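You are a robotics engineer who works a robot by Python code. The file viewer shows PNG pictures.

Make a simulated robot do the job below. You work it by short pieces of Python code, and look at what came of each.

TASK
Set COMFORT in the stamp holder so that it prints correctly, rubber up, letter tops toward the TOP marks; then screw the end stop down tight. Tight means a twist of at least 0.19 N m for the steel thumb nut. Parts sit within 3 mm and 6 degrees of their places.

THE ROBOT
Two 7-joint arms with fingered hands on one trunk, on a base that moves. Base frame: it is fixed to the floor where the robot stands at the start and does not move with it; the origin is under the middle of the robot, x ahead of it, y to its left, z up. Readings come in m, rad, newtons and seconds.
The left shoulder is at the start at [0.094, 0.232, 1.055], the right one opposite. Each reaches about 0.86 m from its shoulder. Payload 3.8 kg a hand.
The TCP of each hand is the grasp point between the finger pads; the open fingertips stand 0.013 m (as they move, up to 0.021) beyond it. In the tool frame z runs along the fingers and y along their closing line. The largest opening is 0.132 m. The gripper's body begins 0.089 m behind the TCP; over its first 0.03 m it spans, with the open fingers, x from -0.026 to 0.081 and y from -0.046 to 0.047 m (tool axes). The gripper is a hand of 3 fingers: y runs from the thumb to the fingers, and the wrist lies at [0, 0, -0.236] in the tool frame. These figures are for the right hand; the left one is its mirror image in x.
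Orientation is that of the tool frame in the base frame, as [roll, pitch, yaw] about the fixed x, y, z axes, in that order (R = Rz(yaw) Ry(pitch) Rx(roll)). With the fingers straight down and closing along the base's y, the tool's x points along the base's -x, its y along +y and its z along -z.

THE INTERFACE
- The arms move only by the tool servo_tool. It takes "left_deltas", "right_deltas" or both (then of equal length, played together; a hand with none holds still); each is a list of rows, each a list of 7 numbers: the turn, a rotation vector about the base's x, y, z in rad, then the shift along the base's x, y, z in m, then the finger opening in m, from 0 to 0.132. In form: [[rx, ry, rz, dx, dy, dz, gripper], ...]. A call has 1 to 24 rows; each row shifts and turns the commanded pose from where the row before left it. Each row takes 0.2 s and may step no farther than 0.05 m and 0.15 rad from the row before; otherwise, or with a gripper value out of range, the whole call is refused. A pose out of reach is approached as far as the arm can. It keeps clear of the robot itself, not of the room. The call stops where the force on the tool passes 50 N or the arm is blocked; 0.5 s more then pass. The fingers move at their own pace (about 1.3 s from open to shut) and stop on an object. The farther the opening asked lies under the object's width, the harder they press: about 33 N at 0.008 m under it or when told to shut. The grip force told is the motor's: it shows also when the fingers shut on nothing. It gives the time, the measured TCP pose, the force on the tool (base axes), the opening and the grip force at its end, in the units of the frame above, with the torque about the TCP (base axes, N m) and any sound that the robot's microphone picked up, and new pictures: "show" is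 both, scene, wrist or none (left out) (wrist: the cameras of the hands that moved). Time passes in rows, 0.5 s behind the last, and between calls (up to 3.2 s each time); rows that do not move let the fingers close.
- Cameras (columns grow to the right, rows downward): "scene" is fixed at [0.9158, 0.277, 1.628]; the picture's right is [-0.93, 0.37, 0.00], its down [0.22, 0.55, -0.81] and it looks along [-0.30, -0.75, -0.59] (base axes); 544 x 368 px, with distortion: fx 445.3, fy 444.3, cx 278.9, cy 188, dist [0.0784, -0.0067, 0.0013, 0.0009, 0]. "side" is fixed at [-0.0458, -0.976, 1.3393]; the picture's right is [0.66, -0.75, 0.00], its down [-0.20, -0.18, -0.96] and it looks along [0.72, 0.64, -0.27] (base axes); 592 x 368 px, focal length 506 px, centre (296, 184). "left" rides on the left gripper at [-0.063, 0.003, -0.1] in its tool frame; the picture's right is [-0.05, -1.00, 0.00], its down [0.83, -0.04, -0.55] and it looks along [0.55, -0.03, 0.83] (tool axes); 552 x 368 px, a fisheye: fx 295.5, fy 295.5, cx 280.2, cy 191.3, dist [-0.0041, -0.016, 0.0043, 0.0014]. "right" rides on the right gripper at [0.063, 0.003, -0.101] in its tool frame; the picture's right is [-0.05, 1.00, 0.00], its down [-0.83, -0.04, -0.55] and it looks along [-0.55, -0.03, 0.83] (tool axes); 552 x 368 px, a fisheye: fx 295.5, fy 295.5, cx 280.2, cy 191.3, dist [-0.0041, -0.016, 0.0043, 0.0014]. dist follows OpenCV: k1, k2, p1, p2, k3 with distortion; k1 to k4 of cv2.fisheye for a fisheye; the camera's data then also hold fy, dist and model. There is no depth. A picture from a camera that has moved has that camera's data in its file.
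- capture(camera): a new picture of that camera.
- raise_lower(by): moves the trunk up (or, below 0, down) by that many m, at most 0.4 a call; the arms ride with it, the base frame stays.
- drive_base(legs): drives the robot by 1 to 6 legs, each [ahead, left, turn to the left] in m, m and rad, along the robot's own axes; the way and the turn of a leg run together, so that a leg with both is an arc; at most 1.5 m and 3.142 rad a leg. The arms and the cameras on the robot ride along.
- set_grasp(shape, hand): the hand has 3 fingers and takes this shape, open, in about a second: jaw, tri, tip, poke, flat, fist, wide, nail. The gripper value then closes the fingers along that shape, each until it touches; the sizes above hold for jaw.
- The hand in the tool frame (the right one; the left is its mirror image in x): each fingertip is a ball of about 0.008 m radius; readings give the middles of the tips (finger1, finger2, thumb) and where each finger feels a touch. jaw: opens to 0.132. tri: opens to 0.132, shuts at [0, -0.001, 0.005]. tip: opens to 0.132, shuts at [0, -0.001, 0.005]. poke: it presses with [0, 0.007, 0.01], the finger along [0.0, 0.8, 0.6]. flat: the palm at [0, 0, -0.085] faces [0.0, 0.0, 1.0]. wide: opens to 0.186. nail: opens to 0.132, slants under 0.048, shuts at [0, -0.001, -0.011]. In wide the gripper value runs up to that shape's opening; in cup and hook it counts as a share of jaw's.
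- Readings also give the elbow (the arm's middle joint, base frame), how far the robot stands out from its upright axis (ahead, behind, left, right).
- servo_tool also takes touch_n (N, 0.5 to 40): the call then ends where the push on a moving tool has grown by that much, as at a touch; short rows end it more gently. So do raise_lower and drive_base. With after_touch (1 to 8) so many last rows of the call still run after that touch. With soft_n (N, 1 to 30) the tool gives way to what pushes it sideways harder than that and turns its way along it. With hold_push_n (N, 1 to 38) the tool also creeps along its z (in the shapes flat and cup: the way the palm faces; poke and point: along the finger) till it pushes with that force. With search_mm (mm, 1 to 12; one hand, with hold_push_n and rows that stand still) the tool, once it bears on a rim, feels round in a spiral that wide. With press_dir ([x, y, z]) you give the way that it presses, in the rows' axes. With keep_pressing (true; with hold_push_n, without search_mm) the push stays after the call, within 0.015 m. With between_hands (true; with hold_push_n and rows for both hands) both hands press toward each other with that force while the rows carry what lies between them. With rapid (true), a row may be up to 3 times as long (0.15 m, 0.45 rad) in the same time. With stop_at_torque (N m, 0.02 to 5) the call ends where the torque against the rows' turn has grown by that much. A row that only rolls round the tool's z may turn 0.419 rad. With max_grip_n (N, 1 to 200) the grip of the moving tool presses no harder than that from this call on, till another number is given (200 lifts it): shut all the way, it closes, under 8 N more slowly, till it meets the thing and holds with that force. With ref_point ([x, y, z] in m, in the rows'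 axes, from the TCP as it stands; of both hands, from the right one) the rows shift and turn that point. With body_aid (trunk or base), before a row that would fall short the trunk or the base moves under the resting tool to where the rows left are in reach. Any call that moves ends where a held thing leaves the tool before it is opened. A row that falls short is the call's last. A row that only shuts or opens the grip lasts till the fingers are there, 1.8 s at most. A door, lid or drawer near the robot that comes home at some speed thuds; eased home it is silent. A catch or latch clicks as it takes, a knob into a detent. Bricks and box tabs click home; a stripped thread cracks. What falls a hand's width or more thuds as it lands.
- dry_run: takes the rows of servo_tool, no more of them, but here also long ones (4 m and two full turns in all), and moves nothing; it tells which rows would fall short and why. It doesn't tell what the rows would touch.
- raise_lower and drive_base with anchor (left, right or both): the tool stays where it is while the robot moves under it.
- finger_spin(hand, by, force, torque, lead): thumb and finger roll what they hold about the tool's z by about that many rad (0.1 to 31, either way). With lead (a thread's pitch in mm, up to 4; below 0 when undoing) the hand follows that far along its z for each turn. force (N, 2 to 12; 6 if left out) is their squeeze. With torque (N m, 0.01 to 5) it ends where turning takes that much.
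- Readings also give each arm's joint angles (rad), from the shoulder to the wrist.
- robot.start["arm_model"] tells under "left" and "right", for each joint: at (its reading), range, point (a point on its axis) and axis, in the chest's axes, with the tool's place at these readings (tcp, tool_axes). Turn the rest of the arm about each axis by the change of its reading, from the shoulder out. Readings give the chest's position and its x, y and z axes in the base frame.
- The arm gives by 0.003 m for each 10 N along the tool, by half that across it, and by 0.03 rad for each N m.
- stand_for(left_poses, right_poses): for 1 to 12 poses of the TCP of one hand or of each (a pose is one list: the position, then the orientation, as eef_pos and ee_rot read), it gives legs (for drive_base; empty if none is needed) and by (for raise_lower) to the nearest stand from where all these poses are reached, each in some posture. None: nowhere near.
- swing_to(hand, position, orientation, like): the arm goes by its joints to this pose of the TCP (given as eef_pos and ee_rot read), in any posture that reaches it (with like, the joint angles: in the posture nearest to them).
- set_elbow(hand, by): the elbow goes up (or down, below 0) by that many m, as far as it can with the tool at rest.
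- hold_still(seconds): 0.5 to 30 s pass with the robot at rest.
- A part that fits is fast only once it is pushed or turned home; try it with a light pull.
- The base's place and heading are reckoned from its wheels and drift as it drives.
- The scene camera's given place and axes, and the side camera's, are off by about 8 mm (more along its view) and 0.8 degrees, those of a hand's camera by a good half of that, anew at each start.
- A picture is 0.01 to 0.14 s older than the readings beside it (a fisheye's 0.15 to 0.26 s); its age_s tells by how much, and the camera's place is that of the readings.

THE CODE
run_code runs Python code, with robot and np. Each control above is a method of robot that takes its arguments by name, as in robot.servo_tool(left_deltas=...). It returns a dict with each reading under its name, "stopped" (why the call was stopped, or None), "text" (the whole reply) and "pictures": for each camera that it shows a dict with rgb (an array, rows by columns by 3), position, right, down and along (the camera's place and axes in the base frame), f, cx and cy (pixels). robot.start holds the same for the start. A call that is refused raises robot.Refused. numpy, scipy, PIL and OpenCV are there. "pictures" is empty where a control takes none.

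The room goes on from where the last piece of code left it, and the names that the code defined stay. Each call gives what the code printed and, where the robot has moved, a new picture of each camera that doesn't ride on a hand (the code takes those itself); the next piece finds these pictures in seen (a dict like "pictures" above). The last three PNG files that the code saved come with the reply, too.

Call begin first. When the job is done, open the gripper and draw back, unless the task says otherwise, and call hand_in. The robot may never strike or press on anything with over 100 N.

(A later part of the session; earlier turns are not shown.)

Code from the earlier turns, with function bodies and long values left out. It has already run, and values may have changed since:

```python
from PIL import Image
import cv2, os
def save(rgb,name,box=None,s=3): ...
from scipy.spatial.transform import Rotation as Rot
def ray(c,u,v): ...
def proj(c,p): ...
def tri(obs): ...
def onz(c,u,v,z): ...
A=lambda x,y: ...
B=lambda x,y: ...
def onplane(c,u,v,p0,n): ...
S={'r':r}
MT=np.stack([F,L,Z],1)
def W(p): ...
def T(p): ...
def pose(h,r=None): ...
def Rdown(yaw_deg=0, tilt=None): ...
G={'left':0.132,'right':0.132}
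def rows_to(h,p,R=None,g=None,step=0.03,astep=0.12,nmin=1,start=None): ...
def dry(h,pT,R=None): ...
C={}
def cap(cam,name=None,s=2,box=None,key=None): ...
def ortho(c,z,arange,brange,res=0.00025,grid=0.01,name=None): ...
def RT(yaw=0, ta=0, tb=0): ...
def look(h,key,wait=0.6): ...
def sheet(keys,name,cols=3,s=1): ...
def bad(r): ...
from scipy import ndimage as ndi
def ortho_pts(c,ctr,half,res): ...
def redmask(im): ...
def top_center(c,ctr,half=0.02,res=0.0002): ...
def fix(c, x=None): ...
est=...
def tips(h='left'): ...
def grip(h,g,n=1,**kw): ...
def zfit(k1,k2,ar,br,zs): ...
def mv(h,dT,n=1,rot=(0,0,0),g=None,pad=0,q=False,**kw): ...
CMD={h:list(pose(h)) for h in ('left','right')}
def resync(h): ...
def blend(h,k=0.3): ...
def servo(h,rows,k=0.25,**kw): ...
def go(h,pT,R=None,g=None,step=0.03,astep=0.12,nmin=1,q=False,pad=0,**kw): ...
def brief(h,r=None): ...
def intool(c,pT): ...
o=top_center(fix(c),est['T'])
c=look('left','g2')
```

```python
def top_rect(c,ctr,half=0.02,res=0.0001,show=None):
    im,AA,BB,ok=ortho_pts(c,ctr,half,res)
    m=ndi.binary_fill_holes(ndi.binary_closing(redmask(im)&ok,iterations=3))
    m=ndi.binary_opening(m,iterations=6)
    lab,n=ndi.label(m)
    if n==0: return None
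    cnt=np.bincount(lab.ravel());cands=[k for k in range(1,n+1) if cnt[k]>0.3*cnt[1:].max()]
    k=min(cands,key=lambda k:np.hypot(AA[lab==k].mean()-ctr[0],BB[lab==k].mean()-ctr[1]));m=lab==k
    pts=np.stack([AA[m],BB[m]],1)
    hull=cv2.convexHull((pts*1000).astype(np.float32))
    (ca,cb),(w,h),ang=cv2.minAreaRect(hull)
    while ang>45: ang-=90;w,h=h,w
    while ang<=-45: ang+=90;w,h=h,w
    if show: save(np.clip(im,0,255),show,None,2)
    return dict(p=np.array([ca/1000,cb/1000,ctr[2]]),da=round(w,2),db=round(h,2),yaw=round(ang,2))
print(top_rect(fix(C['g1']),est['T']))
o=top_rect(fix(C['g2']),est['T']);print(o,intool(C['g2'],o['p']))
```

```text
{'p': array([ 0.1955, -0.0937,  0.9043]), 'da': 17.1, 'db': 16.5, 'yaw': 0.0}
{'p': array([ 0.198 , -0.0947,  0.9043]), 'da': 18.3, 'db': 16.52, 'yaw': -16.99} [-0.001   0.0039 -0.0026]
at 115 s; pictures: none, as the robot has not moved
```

```python
off=np.array([-0.001,0.0039,-0.0026])
R=Rdown(17);p=W([0.1952,-0.0940,0.9043])-R@off
go('left',T(p),R,astep=0.05,step=0.002)
c=look('left','g3');print(top_rect(fix(c),est['T']));save(c['rgb'],'a.png',(130,60,430,300),3)
grip('left',0.03);brief('left')
mv('left',(0,0,0.024),n=4)
go('left',[0.1947,-0.0945,0.925],Rdown(-22))
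c=look('left','g4');print(top_rect(fix(c),est['T']));save(c['rgb'],'b.png',(130,60,430,300),3)
print(S['r']['left_joint angles'])
```

```text
t=116.0 left T=[ 0.1903 -0.0945  0.9022] rot=[ 0.  -0.2 17. ] F=[ 0.7 -1.1  0. ] Tq=[-0.013 -0.039  0.04 ] w=0.0125 gf=6.9 stop=None
   > left_touch: [[-0.0101, 0.0102, 0.0053], [0.0053, 0.0086, 0.004], [-0.0019, -0.0074, 0.0042]]
{'p': array([ 0.1931, -0.0938,  0.9043]), 'da': 17.74, 'db': 16.23, 'yaw': 0.58}
t=117.7 left T=[ 0.1901 -0.0947  0.9021] rot=[ 0.  -0.1 16.8] Fm=[ 0.2 -0.  -0. ] Tq=[-0.011 -0.017 -0.01 ] w=0.03 gf=0.1 stop=None
t=118.9 left T=[ 0.1911 -0.0942  0.9257] rot=[ 0.  -0.  17.3] F=[-0.9  1.4  0.4] Tq=[-0.017  0.011  0.   ] w=0.0307 gf=0.2 stop=None
t=120.5 left T=[ 0.1954 -0.0943  0.9253] rot=[  0.3   0.  -22. ] F=[-0.2 -0.9 -0.5] Tq=[ 0.006 -0.028  0.01 ] w=0.0307 gf=0.0 stop=None
{'p': array([ 0.1913, -0.0946,  0.9043]), 'da': 17.21, 'db': 15.75, 'yaw': 2.63}
[1.915, 0.206, -1.253, 0.716, -1.6, 1.593, -2.62]
at 121 s; pictures: scene, side, a.png, b.png
```

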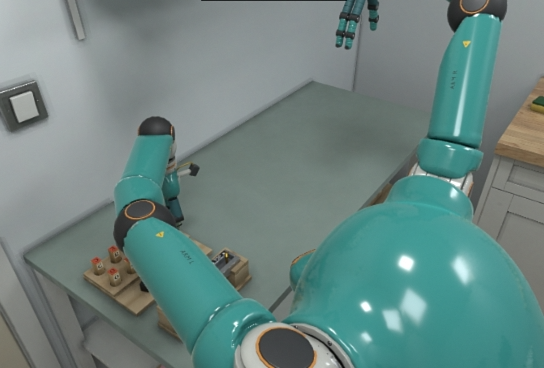

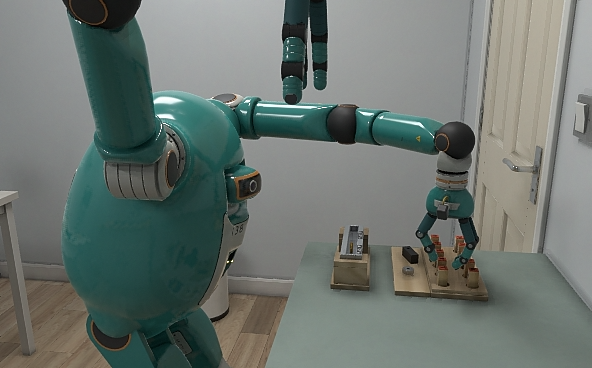

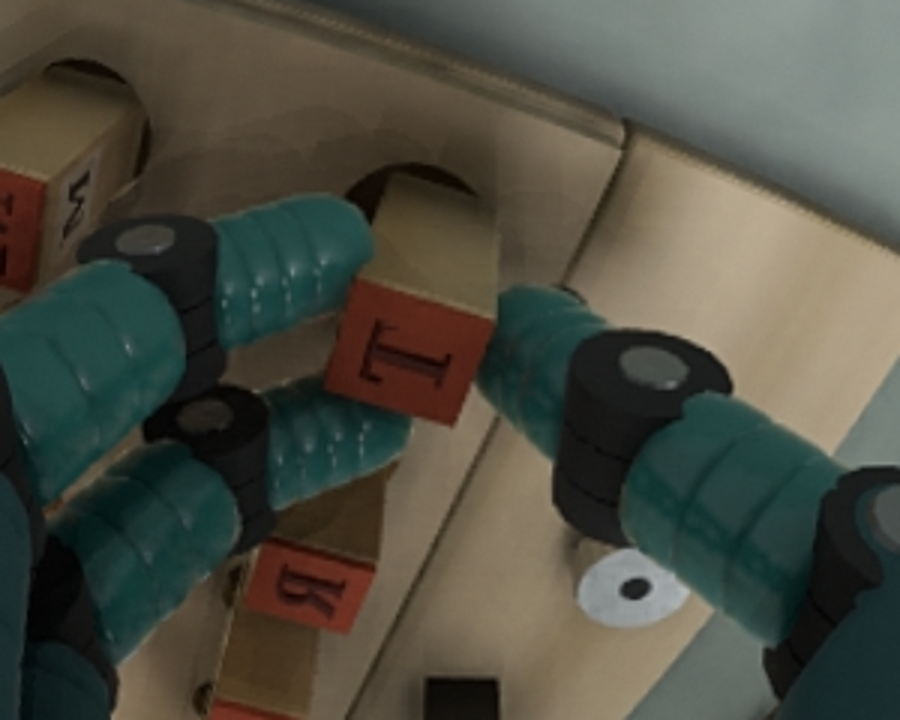

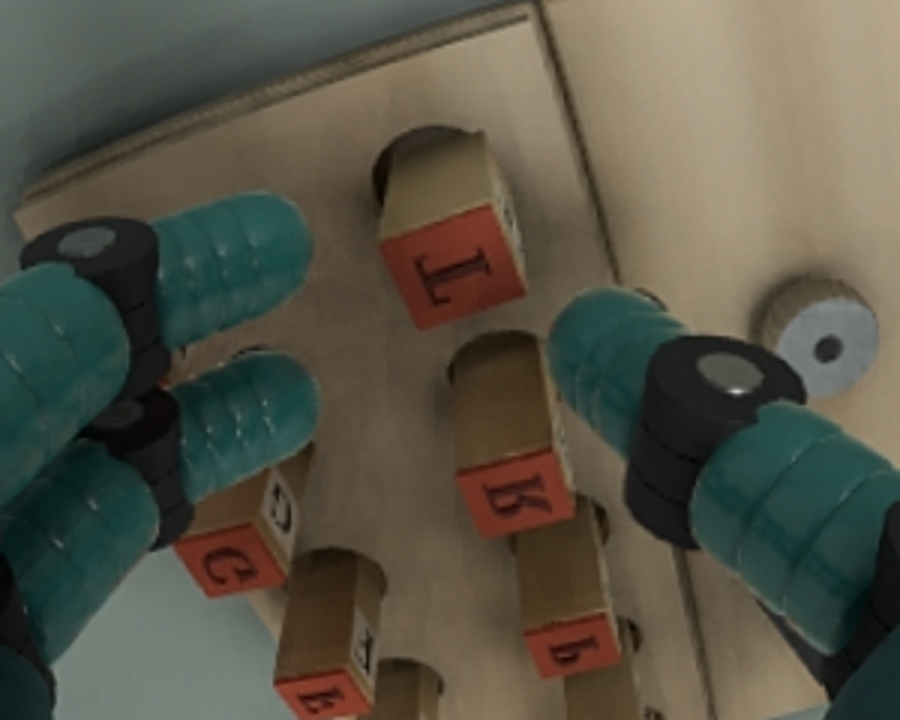

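```python
PSI=22;OFF=np.array([0.006,0.0,0.0])
def grasp_pose(pT,yaw,z):
    R=Rdown(yaw-PSI);p=W([pT[0],pT[1],z])-R@OFF
    return T(p),R
p,R=grasp_pose([0.1913,-0.0946],2.0,0.922)
go('left',p,R,g=0.028,pad=1)
p[2]=0.900
go('left',p,R,step=0.005,touch_n=3)
c=look('left','g1');save(c['rgb'],'a.png',(130,60,430,300),3);o=top_rect(fix(c),est['T']);print(o,intool(c,o['p']))
grip('left',0.0,max_grip_n=7);brief('left');print(tips())
c=look('left','g2',1.0);brief('left');print(tips());save(c['rgb'],'b.png',(130,60,430,300),3);o=top_rect(fix(c),est['T']);print(o,intool(c,o['p']))
```

```text
t=121.8 left T=[ 0.1898 -0.0998  0.9228] rot=[  0.1   0.2 -20.1] F=[ 0.4 -0.7  0.4] Tq=[ 0.017 -0.011 -0.02 ] w=0.0282 gf=0.2 stop=None
t=123.2 left T=[ 0.1889 -0.0998  0.8991] rot=[  0.1   0.3 -20.2] F=[ 0.5 -0.4  0. ] Tq=[ 0.014  0.003 -0.01 ] w=0.03 gf=0.0 stop=None
{'p': array([ 0.1921, -0.0952,  0.9043]), 'da': 17.48, 'db': 16.81, 'yaw': 3.01} [ 0.0056  0.0013 -0.0049]
t=125.1 left T=[ 0.1891 -0.0999  0.8996] rot=[  0.1   0.2 -20.2] Fm=[-0.2 -0.1  0.2] Tq=[-0.014 -0.003  0.   ] w=0.0131 gf=0.1 stop=None
[[-0.0121  0.0087  0.005 ]
 [ 0.0114  0.0159  0.0042]
 [-0.0007 -0.017   0.0029]]
t=126.1 left T=[ 0.1892 -0.0999  0.8994] rot=[  0.1   0.2 -20.2] Fm=[0.3 0.2 0.1] Tq=[ 0.003 -0.014  0.02 ] w=0.0101 gf=6.9 stop=None
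   > left_touch: [-, [0.0095, 0.0093, 0.0047], [0.0031, -0.0074, 0.0034]]
[[-0.012   0.0006  0.0032]
 [ 0.0113  0.0151  0.0055]
 [-0.0005 -0.0143  0.003 ]]
{'p': array([ 0.1918, -0.0954,  0.9043]), 'da': 17.6, 'db': 16.82, 'yaw': 2.79} [ 0.0051  0.0008 -0.0049]
at 126 s; pictures: scene, side, a.png, b.png
```

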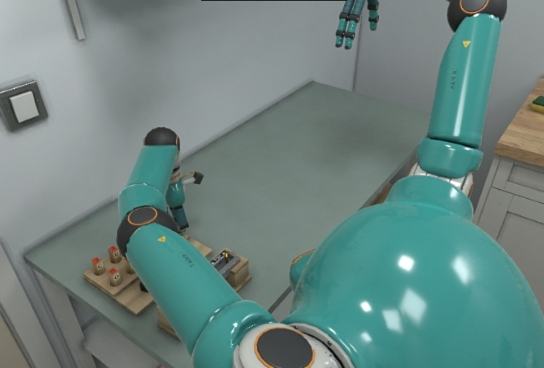

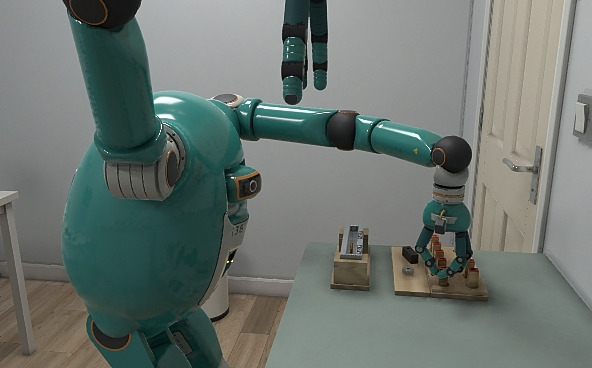

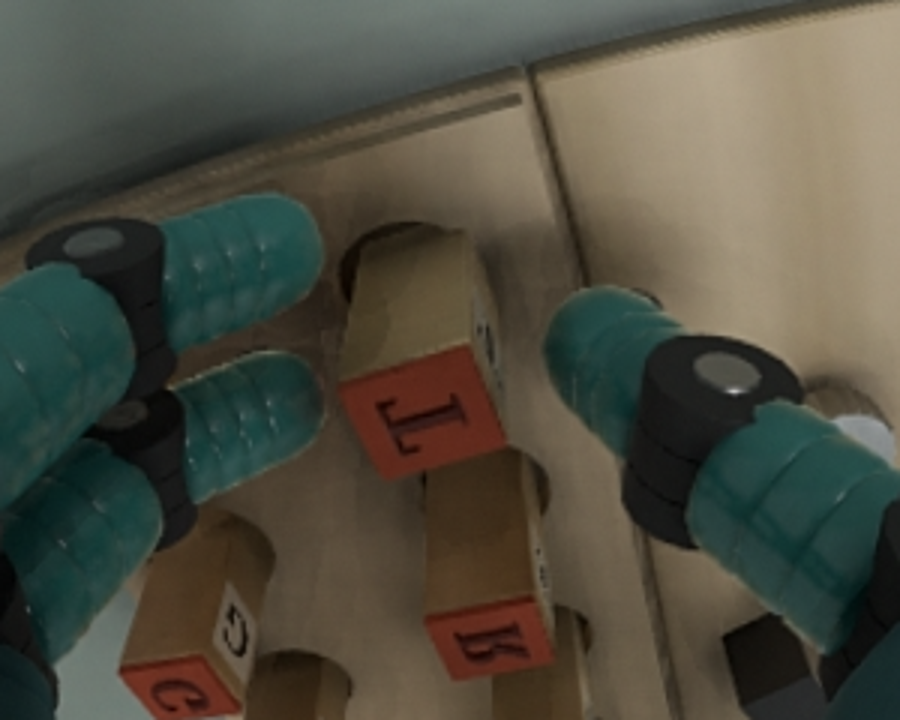

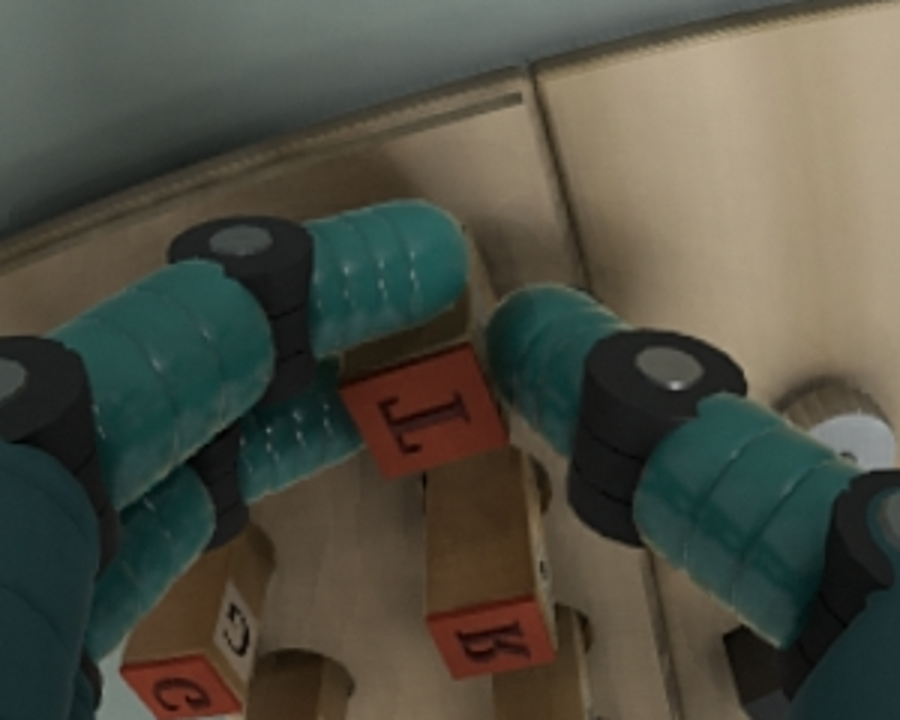

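```python
mv('left',(0,0,0.02),n=4)
c=look('left','g3');pt=T(c['tool'][0]+c['tool'][1]@np.array([0.0051,0.0008,-0.0049]));o=top_rect(fix(c),pt);print(o,intool(c,o['p']))
mv('left',(0,0,0.07),n=4)
p,R=grasp_pose([0.009,0.064],-0.5,0.985)
go('left',p,R,step=0.025)
c=look('left','g4');pt=T(c['tool'][0]+c['tool'][1]@np.array([0.0051,0.0008,-0.0049]));o=top_rect(fix(c),pt);print(o,intool(c,o['p']))
save(c['rgb'],'a.png',(130,0,430,300),3)
cs=cap('side');save(cs['rgb'],'b.png',(300,150,410,290),7)
```

```text
t=127.3 left T=[ 0.1886 -0.0999  0.9204] rot=[  0.1   0.2 -20.2] F=[0.2 0.6 0.3] Tq=[-0.037  0.035 -0.01 ] w=0.0072 gf=6.7 stop=None
   > left_touch: [[-0.0049, -0.003, 0.003], [0.0088, 0.0105, 0.0048], [0.002, -0.007, 0.0036]]
{'p': array([ 0.1912, -0.096 ,  0.9254]), 'da': 18.24, 'db': 16.3, 'yaw': 2.6} [ 0.0045  0.001  -0.0049]
t=129.1 left T=[ 0.1883 -0.0998  0.9891] rot=[ -0.    0.2 -20.2] F=[ 0.4 -0.1 -0.3] Tq=[-0.003  0.014  0.   ] w=0.0072 gf=6.7 stop=None
   > left_touch: [[-0.0046, -0.0027, 0.0032], [0.0086, 0.0103, 0.0049], [0.003, -0.0067, 0.0034]]
t=131.7 left T=[0.006  0.0578 0.9833] rot=[  0.1   0.2 -22.2] F=[ 0.4 -0.3  0. ] Tq=[ 0.03   0.028 -0.01 ] w=0.0071 gf=6.5 stop=None
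   > left_touch: [[-0.0055, -0.0025, 0.0031], [0.0099, 0.0092, 0.0046], [0.0031, -0.0068, 0.0049]]
{'p': array([0.0088, 0.0608, 0.9883]), 'da': 17.4, 'db': 16.3, 'yaw': 0.0} [ 0.0036  0.0013 -0.0049]
at 132 s; pictures: scene, side, a.png, b.png
```

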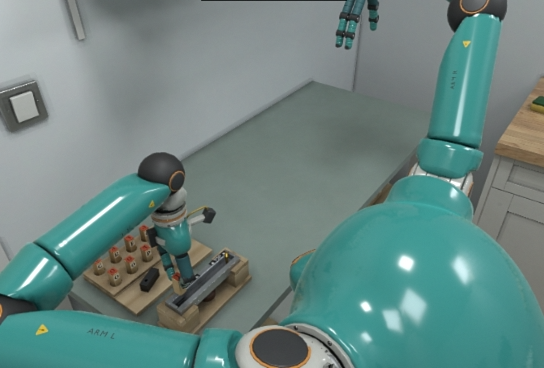

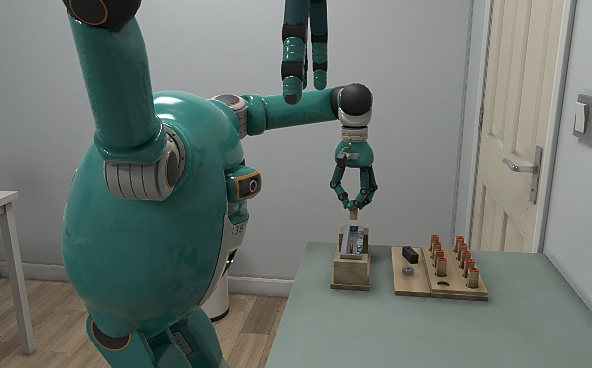

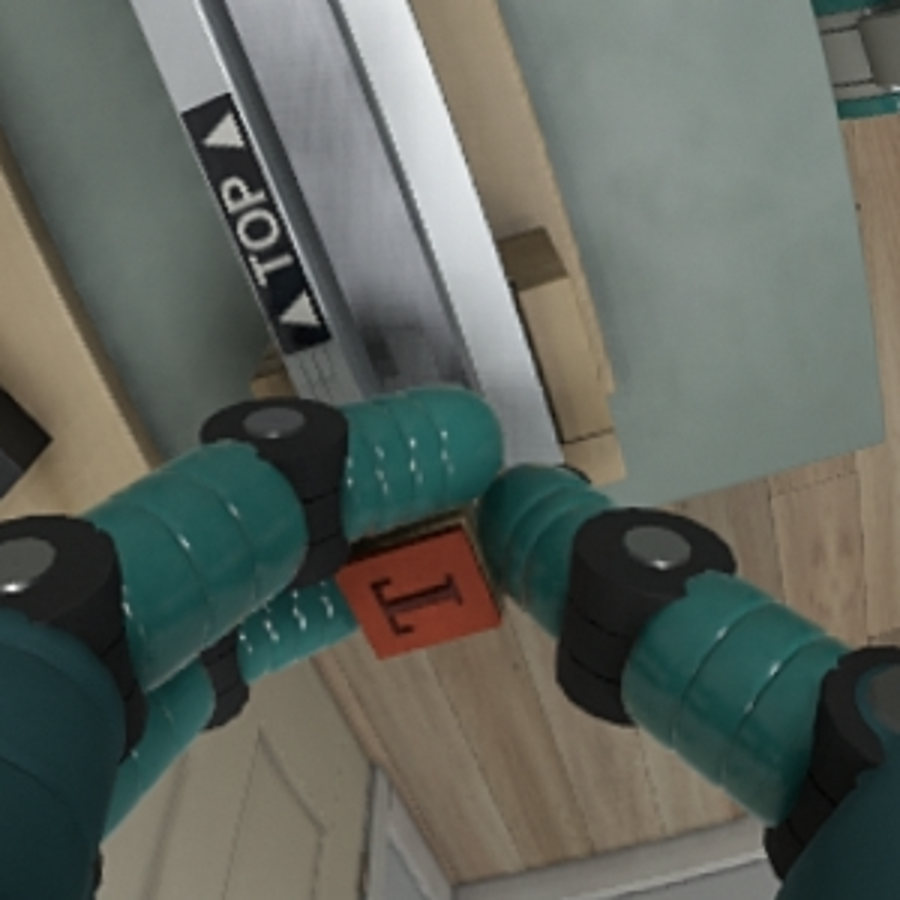

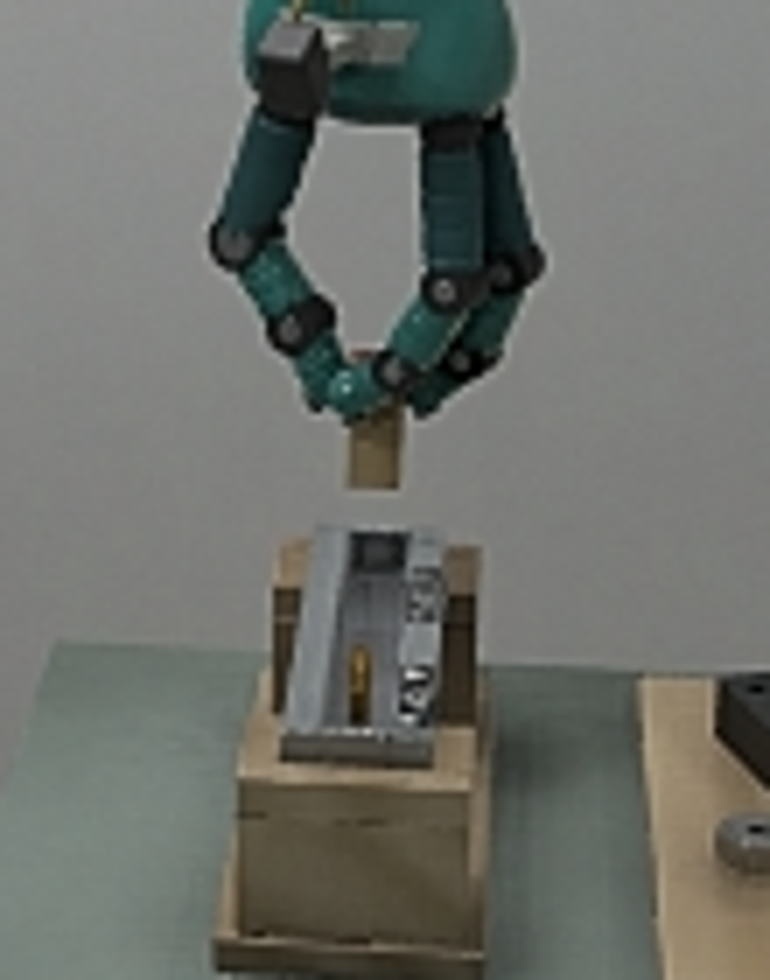

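```python
cs=cap('scene');im=np.ascontiguousarray(cs['rgb']).astype(np.uint8)
box=(150,245,220,315);s=12
big=np.array(Image.fromarray(im).crop(box).resize((70*s,70*s),Image.BICUBIC))
save(big,'a.png',None,1)
for z in (0.988,0.95):
    print(z,(proj(cs,W([0.0088,0.061,z]))[0]+0.5-np.array(box[:2]))*s)
print(S['r']['left_touch'],tips())
```

```text
0.988 [310.574  354.8316]
0.95 [341.4447 516.4824]
[[-0.0049, -0.0028, 0.0031], [0.0091, 0.0083, 0.0052], [0.0032, -0.0068, 0.0046]] [[-0.0116  0.0001  0.0034]
 [ 0.0113  0.0151  0.0055]
 [ 0.0003 -0.0142  0.004 ]]
at 132 s; pictures: a.png
```

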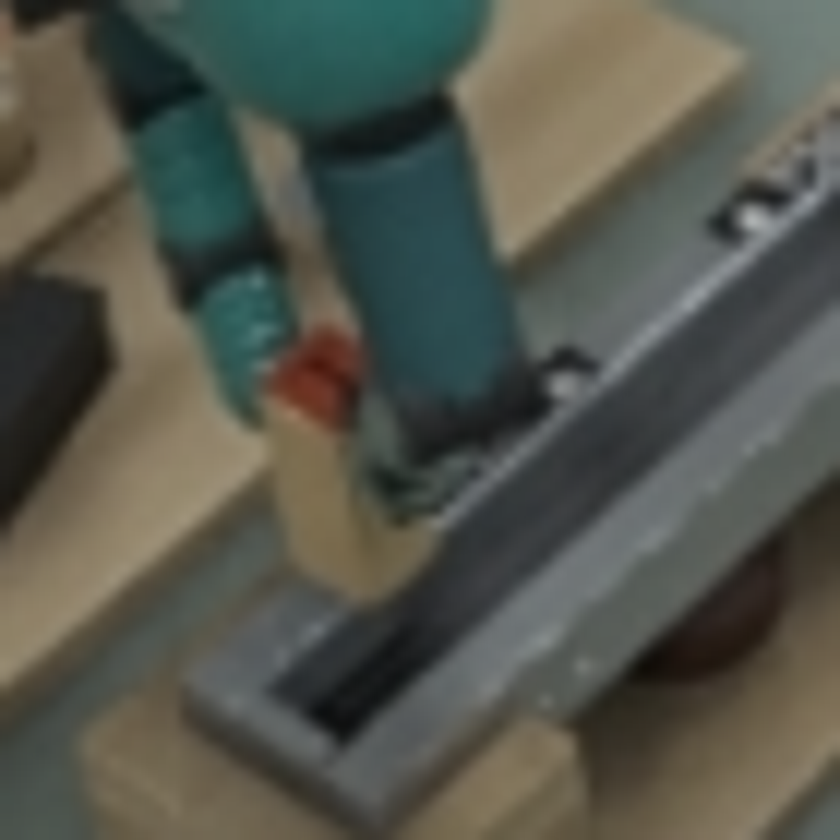

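```python
ZR=0.9218
def gray(im): return cv2.cvtColor(im,cv2.COLOR_RGB2GRAY).astype(np.float32)
def label_offset(c,which=0,ref='h5',br=None):
    ar=(0.0205,0.0315)
    if br is None: br=(-0.007,0.030)
    res=0.0001;m=0.005
    t=gray(ortho(fix(C[ref]),ZR,ar,br,res,0))
    im=gray(ortho(fix(c),ZR,(ar[0]-m,ar[1]+m),(br[0]-m,br[1]+m),res,0))
    s=cv2.matchTemplate(im,t,cv2.TM_CCOEFF_NORMED);_,mx,_,(x,y)=cv2.minMaxLoc(s)
    return np.array([m-y*res,m-x*res,0]),round(mx,2)
def chan_a(b): return 0.0094+(b-0.07)*0.0087
def held(c,toolpt):
    pt=T(c['tool'][0]+c['tool'][1]@np.array(toolpt));o=top_rect(fix(c),pt);o['tool']=intool(c,o['p']);return o
for k in ['h4','h6','h7','h8','h9','g4']: print(k,label_offset(C[k]))
mv('left',(0.0005,0.003,-0.016),n=3)
c=look('left','g5');d,q=label_offset(c);o=held(c,[0.004,0.001,-0.005]);print(d,q,o,'in ref',o['p']-d,'chan',chan_a(o['p'][1]))
save(c['rgb'],'a.png',(130,0,430,300),3)
cs=cap('side');save(cs['rgb'],'b.png',(320,185,390,265),12)
```

```text
h4 (array([0.0006, 0.0008, 0.    ]), 0.42)
h6 (array([-0.0012,  0.0007,  0.    ]), 0.92)
h7 (array([-0.0002,  0.0003,  0.    ]), 0.9)
h8 (array([-0.0014,  0.0006,  0.    ]), 0.89)
h9 (array([-0.0014,  0.0001,  0.    ]), 0.91)
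g4 (array([ 0.0008, -0.0002,  0.    ]), 0.95)
t=133.2 left T=[0.0064 0.062  0.9689] rot=[  0.1   0.2 -22.2] F=[-0.4 -0.  -0.2] Tq=[0.002 0.022 0.03 ] w=0.0071 gf=7.1 stop=None
   > left_touch: [[-0.0056, -0.0033, 0.0026], [0.0091, 0.0091, 0.0049], [0.0024, -0.0066, 0.004]]
[-0.0001  0.001   0.    ] 0.95 {'p': array([0.009 , 0.0655, 0.974 ]), 'da': 17.2, 'db': 16.1, 'yaw': 0.0, 'tool': array([ 0.0045,  0.0009, -0.005 ])} in ref [0.0091 0.0645 0.974 ] chan 0.009360823051452636
at 134 s; pictures: scene, side, a.png, b.png
```

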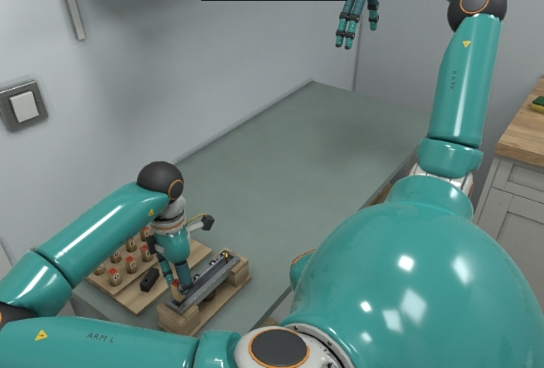

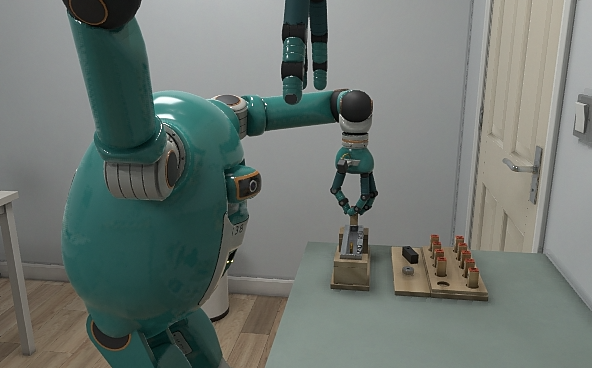

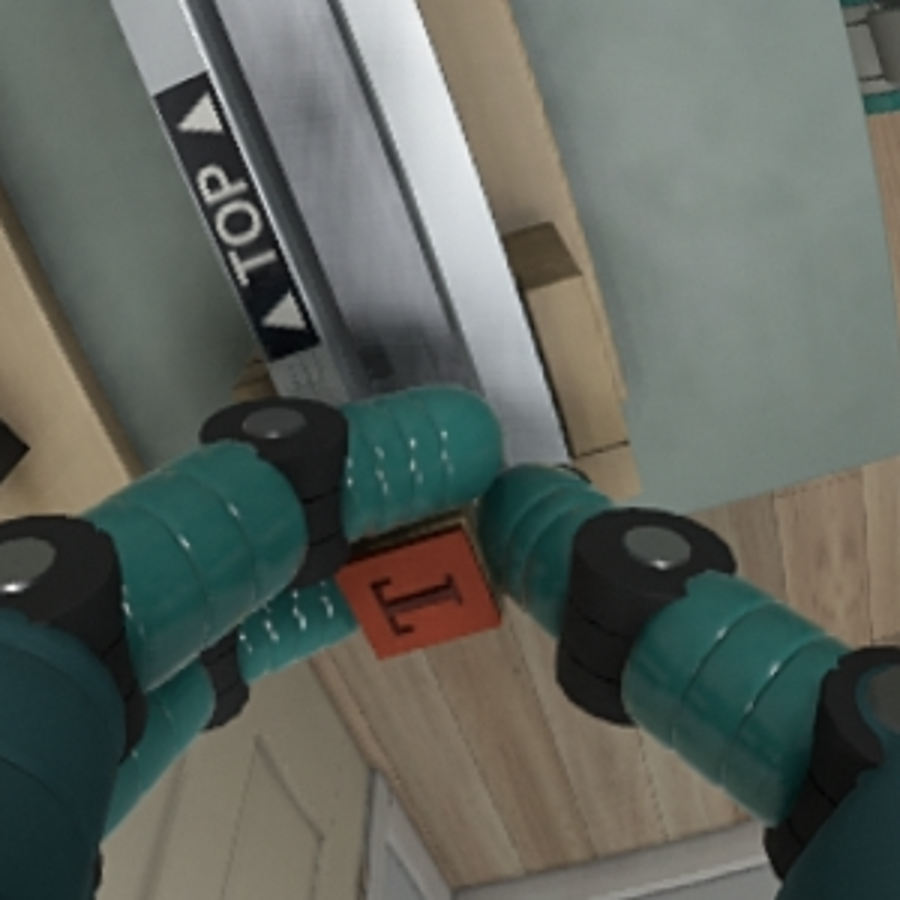

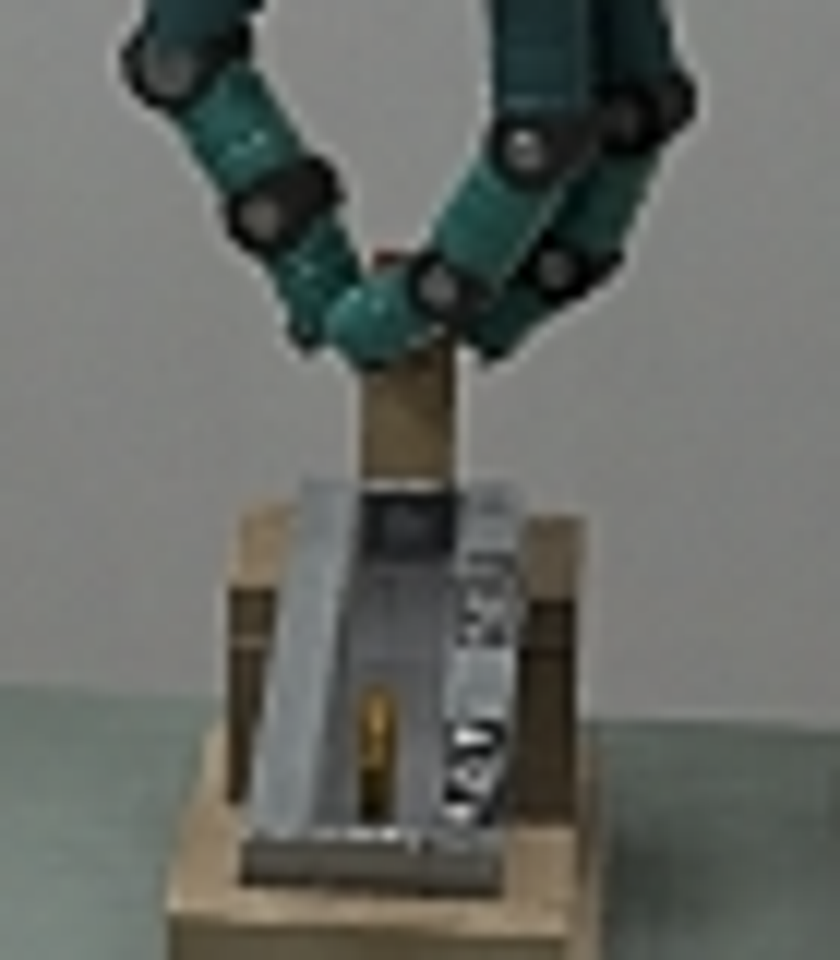

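```python
mv('left',(0.0002,-0.001,-0.008),n=2)
r=mv('left',(0,0,-0.02),n=16,touch_n=2.5)
c=look('left','g6');brief('left');d,q=label_offset(c);o=held(c,[0.004,0.001,-0.005]);print(d,q,o,'in ref',o['p']-d)
save(c['rgb'],'a.png',(130,0,430,300),3)
cs=cap('side');save(cs['rgb'],'b.png',(320,185,390,265),12)
save(cap('scene')['rgb'],'c.png',(150,255,220,325),12)
```

```text
t=134.7 left T=[0.0075 0.0591 0.9612] rot=[  0.1   0.2 -22.2] F=[1.  0.7 0.1] Tq=[ 0.008  0.031 -0.05 ] w=0.0071 gf=7.1 stop=None
   > left_touch: [[-0.005, -0.0031, 0.0028], [0.0092, 0.0087, 0.0046], [0.0021, -0.007, 0.0039]]
t=138.4 left T=[0.0067 0.0595 0.9443] rot=[  0.1   0.2 -22.2] F=[0.1 0.1 0.2] Tq=[ 0.041  0.009 -0.02 ] w=0.0074 gf=6.5 stop=stopped in row 16 (left hand): the force on the tool changed by as much as was asked; the commanded pose now lies on the row's line, as far along as the tool got
   > left_touch: [[-0.0054, -0.0045, 0.0024], [0.0089, 0.0084, 0.0051], [0.0024, -0.007, 0.0037]]
   > stopped in row 16 (left hand): the force on the tool changed by as much as was asked; the commanded pose now lies on the row's line, as far along as the tool got
t=139.1 left T=[0.0068 0.0596 0.9443] rot=[  0.1   0.2 -22.2] Fm=[ 0.2 -0.   0.2] Tq=[ 0.001 -0.036 -0.01 ] w=0.0074 gf=7.3 stop=None
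   > left_touch: [[-0.0049, -0.004, 0.0031], [0.0087, 0.0088, 0.0049], [0.0033, -0.0067, 0.0038]]
[ 0.0017 -0.0001  0.    ] 0.93 {'p': array([0.0118, 0.0647, 0.9493]), 'da': 17.4, 'db': 16.2, 'yaw': 0.0, 'tool': array([ 0.0066,  0.0026, -0.005 ])} in ref [0.0101 0.0648 0.9493]
at 139 s; pictures: scene, side, a.png, b.png, c.png
```

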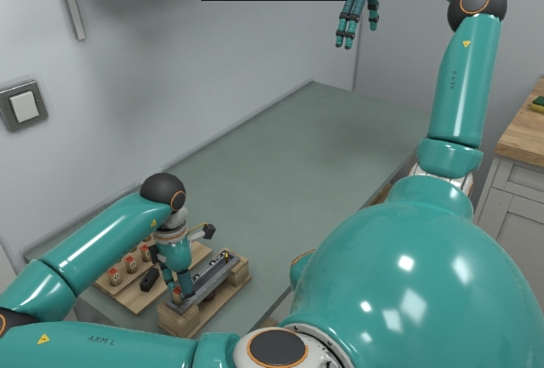

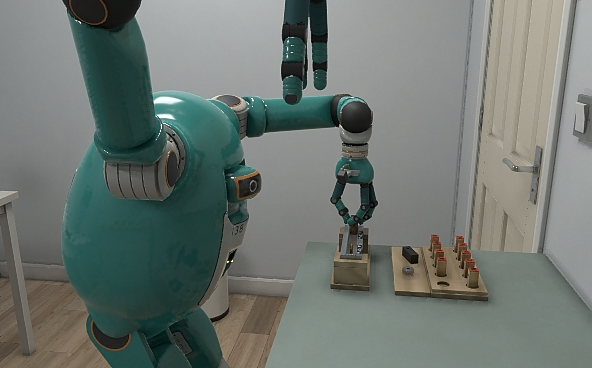

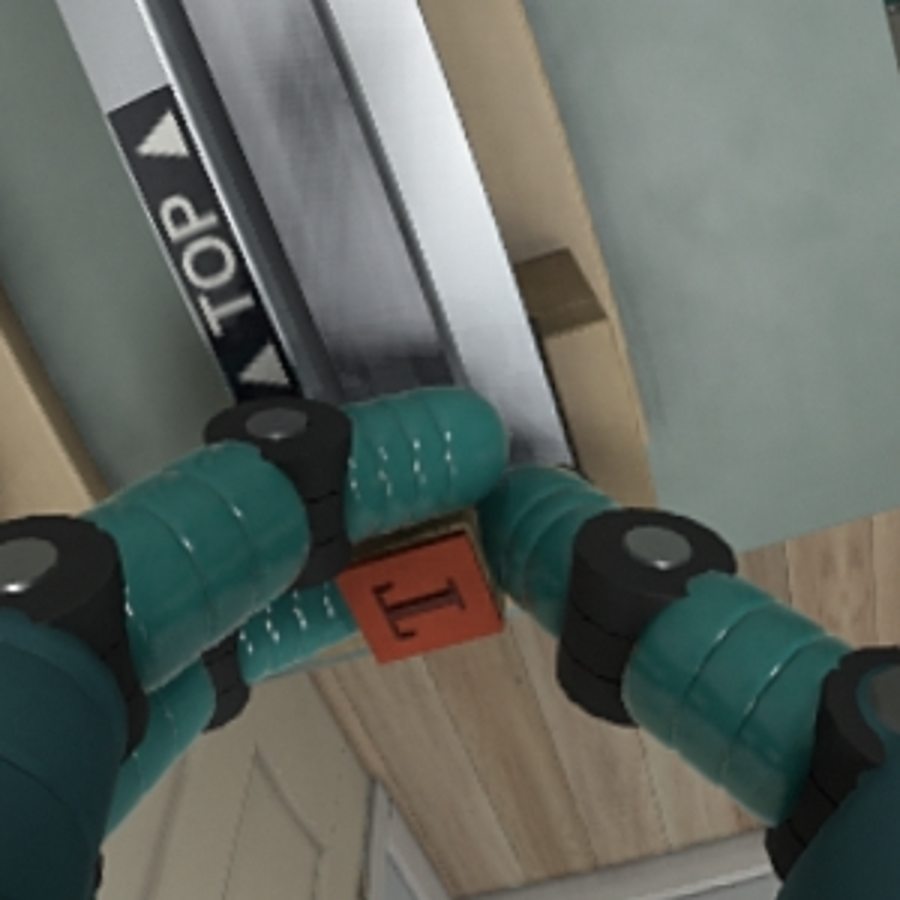

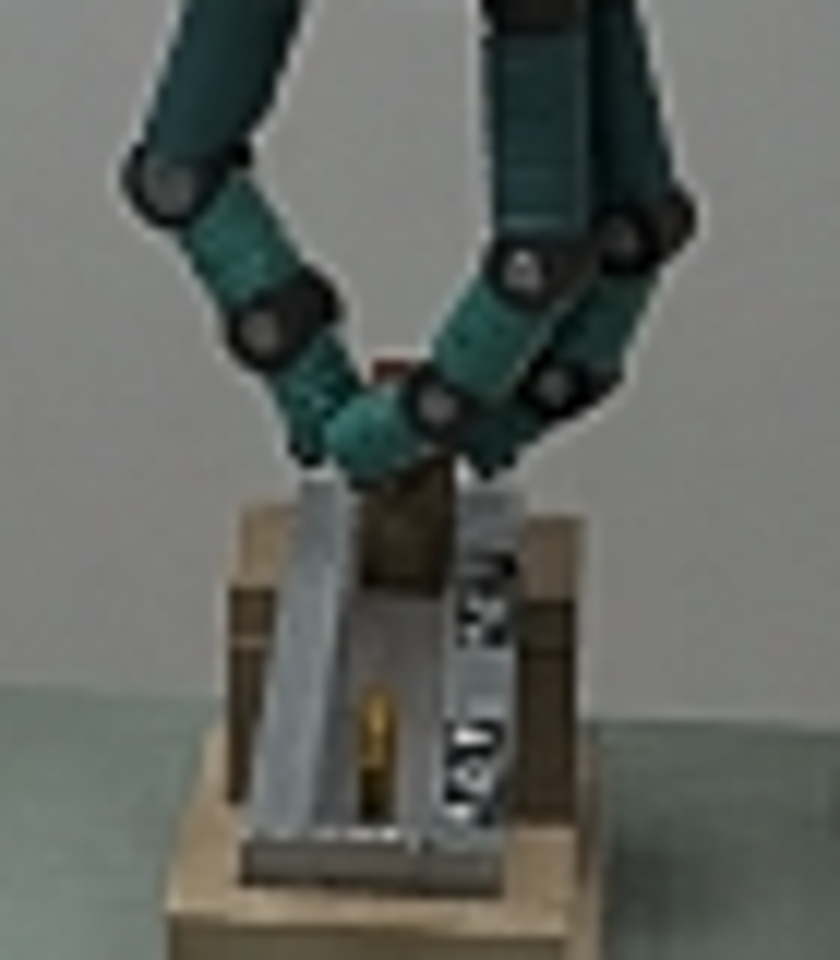

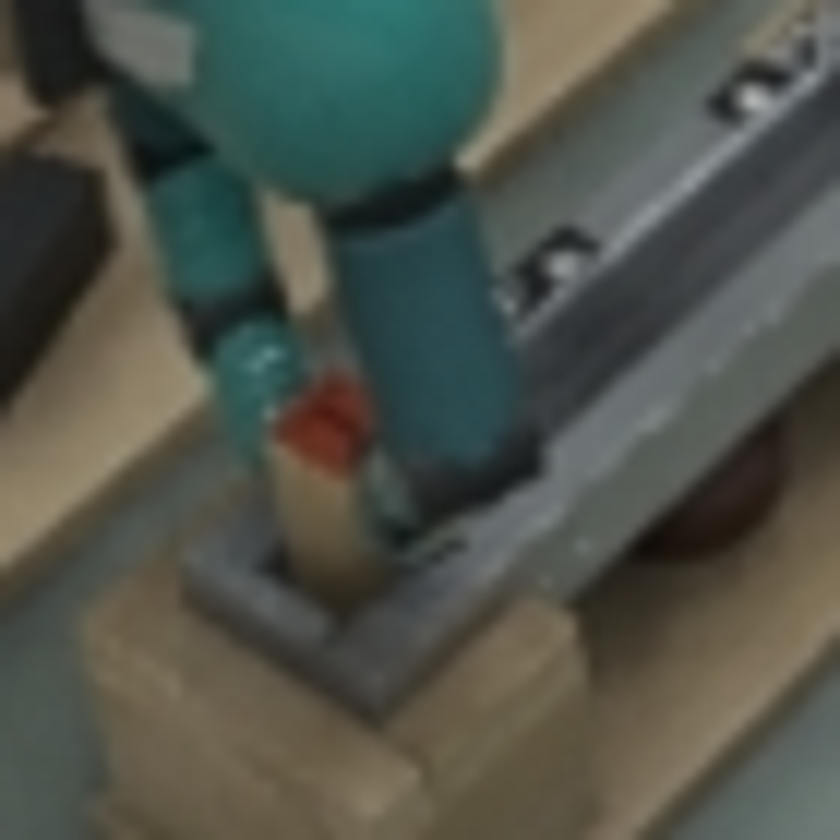

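```python
rc=robot.capture(camera='left');print([k for k in rc.keys()][:8])
# nominal mount in the tool frame, from the views so far
ps=[];Rs=[]
for k,c in C.items():
    if 'tool' in c:
        p,R=c['tool'];ps.append(R.T@(c['position']-p));Rs.append(R.T@np.stack([c['right'],c['down'],c['along']],1))
NOM={'left':(np.median(ps,0),Rot.from_matrix(np.array(Rs)).mean().as_matrix())};print(NOM,np.std(ps,0))
def tool_of(c):
    pn,Rn=NOM[c['hand']];Rc=np.stack([c['right'],c['down'],c['along']],1)
    R=Rot.from_matrix(Rc).as_matrix()@Rn.T;return np.array(c['position'])-R@pn,R
def look(h,key,wait=0.6):
    S['r']=robot.hold_still(seconds=wait)
    c=cap(h,key=key);c['hand']=h;c['tool']=tool_of(c) if h in NOM else pose(h)
    return c
for k in ['g1','g2','g3','g4','g5','g6']:
    c=C[k];c['tool']=tool_of(c);o=held(c,[0.004,0.001,-0.005]);print(k,o['tool'],o['da'],o['db'],o['yaw'])
mv('left',(0,0,0.001),n=1)
mv('left',(0,0.0052,0),n=8,touch_n=2.5)
c=look('left','g7');brief('left');d,q=label_offset(c,br=(-0.007,0.022));o=held(c,[0.004,0.001,-0.005]);print(d,q,o,'in ref',o['p']-d)
save(cap('scene')['rgb'],'c.png',(150,255,220,325),12)
```

```text
['stopped', 'text', 'taken', 'pictures']
{'left': (array([-0.0628,  0.0032, -0.0998]), array([[-0.0521,  0.8307,  0.5542],
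       [-0.9986, -0.0432, -0.0291],
       [-0.0003, -0.555 ,  0.8318]]))} [0.0007 0.0008 0.0008]
g1 [ 0.0058  0.0011 -0.005 ] 17.4 16.81 2.82
g2 [ 0.0053  0.0008 -0.005 ] 17.53 16.85 3.23
g3 [ 0.005   0.0017 -0.005 ] 18.06 16.35 3.18
g4 [ 0.0051  0.0018 -0.005 ] 17.2 16.2 0.0
g5 [ 0.0051  0.0018 -0.005 ] 17.3 16.1 0.0
g6 [ 0.006   0.0015 -0.005 ] 17.3 16.1 0.0
t=139.4 left T=[0.0071 0.061  0.9466] rot=[  0.1   0.2 -22.2] F=[ 0.9 -0.1 -0.8] Tq=[-0.017  0.011  0.   ] w=0.0074 gf=6.5 stop=None
   > left_touch: [[-0.0047, -0.0038, 0.0035], [0.009, 0.0093, 0.0054], [0.0019, -0.0067, 0.0042]]
t=141.5 left T=[0.0061 0.0656 0.9466] rot=[  0.1   0.2 -22.2] F=[ 0.4  0.  -0.3] Tq=[0.028 0.006 0.   ] w=0.0074 gf=7.0 stop=None
   > left_touch: [[-0.0048, -0.0039, 0.0036], [0.009, 0.0088, 0.0056], [0.0035, -0.0065, 0.0037]]
t=142.1 left T=[0.0061 0.0653 0.9466] rot=[  0.1   0.2 -22.2] Fm=[ 0.   0.  -0.4] Tq=[0.014 0.003 0.01 ] w=0.0074 gf=7.0 stop=None
   > left_touch: [[-0.0055, -0.0041, 0.0027], [0.0088, 0.0095, 0.0054], [0.0028, -0.007, 0.0037]]
[0.0003 0.0005 0.    ] 0.95 {'p': array([0.0097, 0.0705, 0.9523]), 'da': 17.32, 'db': 16.15, 'yaw': 0.56, 'tool': array([ 0.0061,  0.0015, -0.005 ])} in ref [0.0094 0.07   0.9523]
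at 142 s; pictures: scene, side, c.png
```

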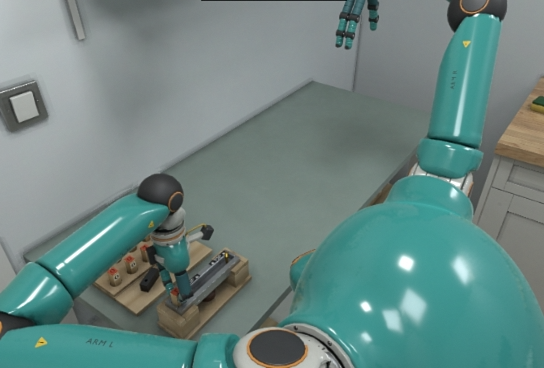

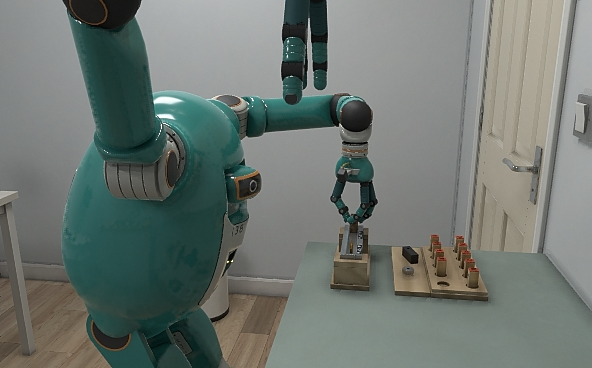

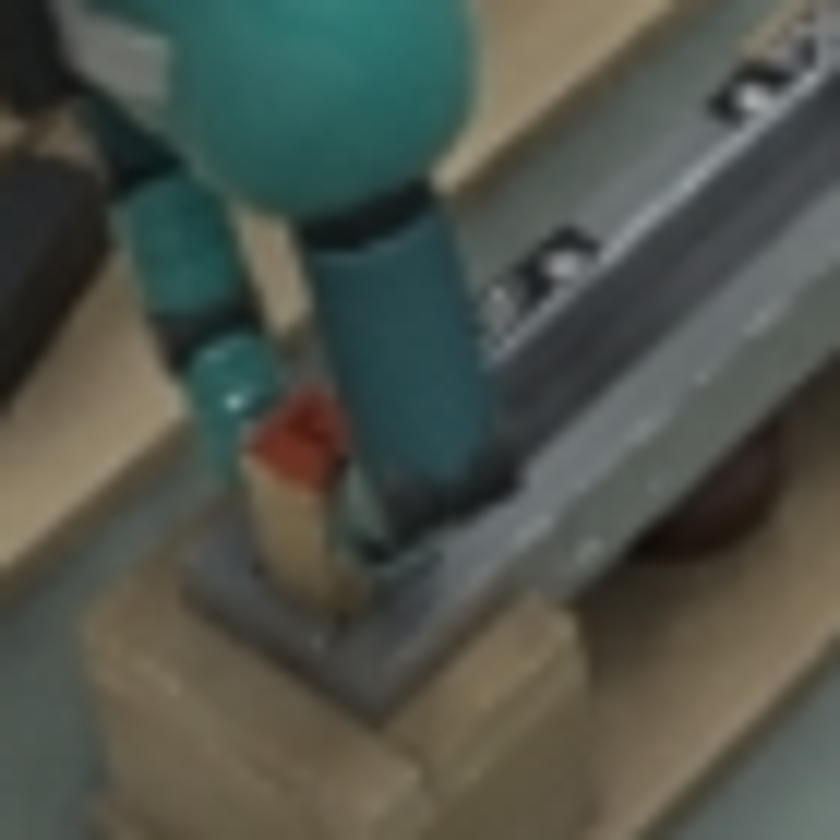

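```python
mv('left',(0,0.0006,0),n=2,q=True)
mv('left',(0,0,-0.0018),n=3,touch_n=2)
grip('left',0.03);brief('left')
mv('left',(0,0,0.022),n=4)
c=look('left','p0');d,q=label_offset(c,br=(-0.007,0.022));o=top_rect(fix(c),[0.0094,0.07,0.95]);print(d,q,o,'in ref',o['p']-d)
save(c['rgb'],'a.png',(130,0,430,300),3)
save(cap('scene')['rgb'],'c.png',(150,255,220,325),12)
go('left',[0.009,0.11,0.975],Rdown(0),g=0.06);c=look('left','p1')
save(c['rgb'],'b.png',(130,0,430,300),3)
for z in (0.949,0.951,0.953):
    print(z,[ (top_rect(fix(C[k]),[0.0094,0.07,z])['p']).round(4) for k in ('p0','p1')])
```

```text
t=143.7 left T=[0.0071 0.065  0.9448] rot=[  0.1   0.2 -22.2] F=[ 0.2 -0.5 -0.3] Tq=[ 0.011  0.017 -0.03 ] w=0.0073 gf=6.8 stop=None
   > left_touch: [[-0.0049, -0.0036, 0.0034], [0.0089, 0.01, 0.0049], [0.0025, -0.0076, 0.0036]]
t=145.2 left T=[0.0072 0.0651 0.9446] rot=[  0.1   0.2 -22.2] Fm=[-0.1 -0.1  0.4] Tq=[-0.023  0.038 -0.01 ] w=0.0308 gf=0.0 stop=None
t=146.3 left T=[0.0067 0.0665 0.9654] rot=[  0.1   0.2 -22.2] F=[ 0.  -0.4  0.5] Tq=[-0.009  0.041 -0.01 ] w=0.0309 gf=0.1 stop=None
[0.0008 0.0004 0.    ] 0.96 {'p': array([0.0102, 0.07  , 0.95  ]), 'da': 17.11, 'db': 15.92, 'yaw': -2.2} in ref [0.0094 0.0696 0.95  ]
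t=148.2 left T=[0.0083 0.1108 0.9752] rot=[ 0.  -0.1  0.1] F=[ 0.  -0.9 -0.8] Tq=[-0.038 -0.023  0.   ] w=0.0594 gf=0.1 stop=None
0.949 [array([0.0105, 0.0706, 0.949 ]), array([0.008 , 0.0705, 0.949 ])]
0.951 [array([0.01  , 0.0695, 0.951 ]), array([0.008 , 0.0702, 0.951 ])]
0.953 [array([0.0096, 0.0684, 0.953 ]), array([0.008 , 0.0699, 0.953 ])]
at 149 s; pictures: scene, side, a.png, c.png, b.png
```

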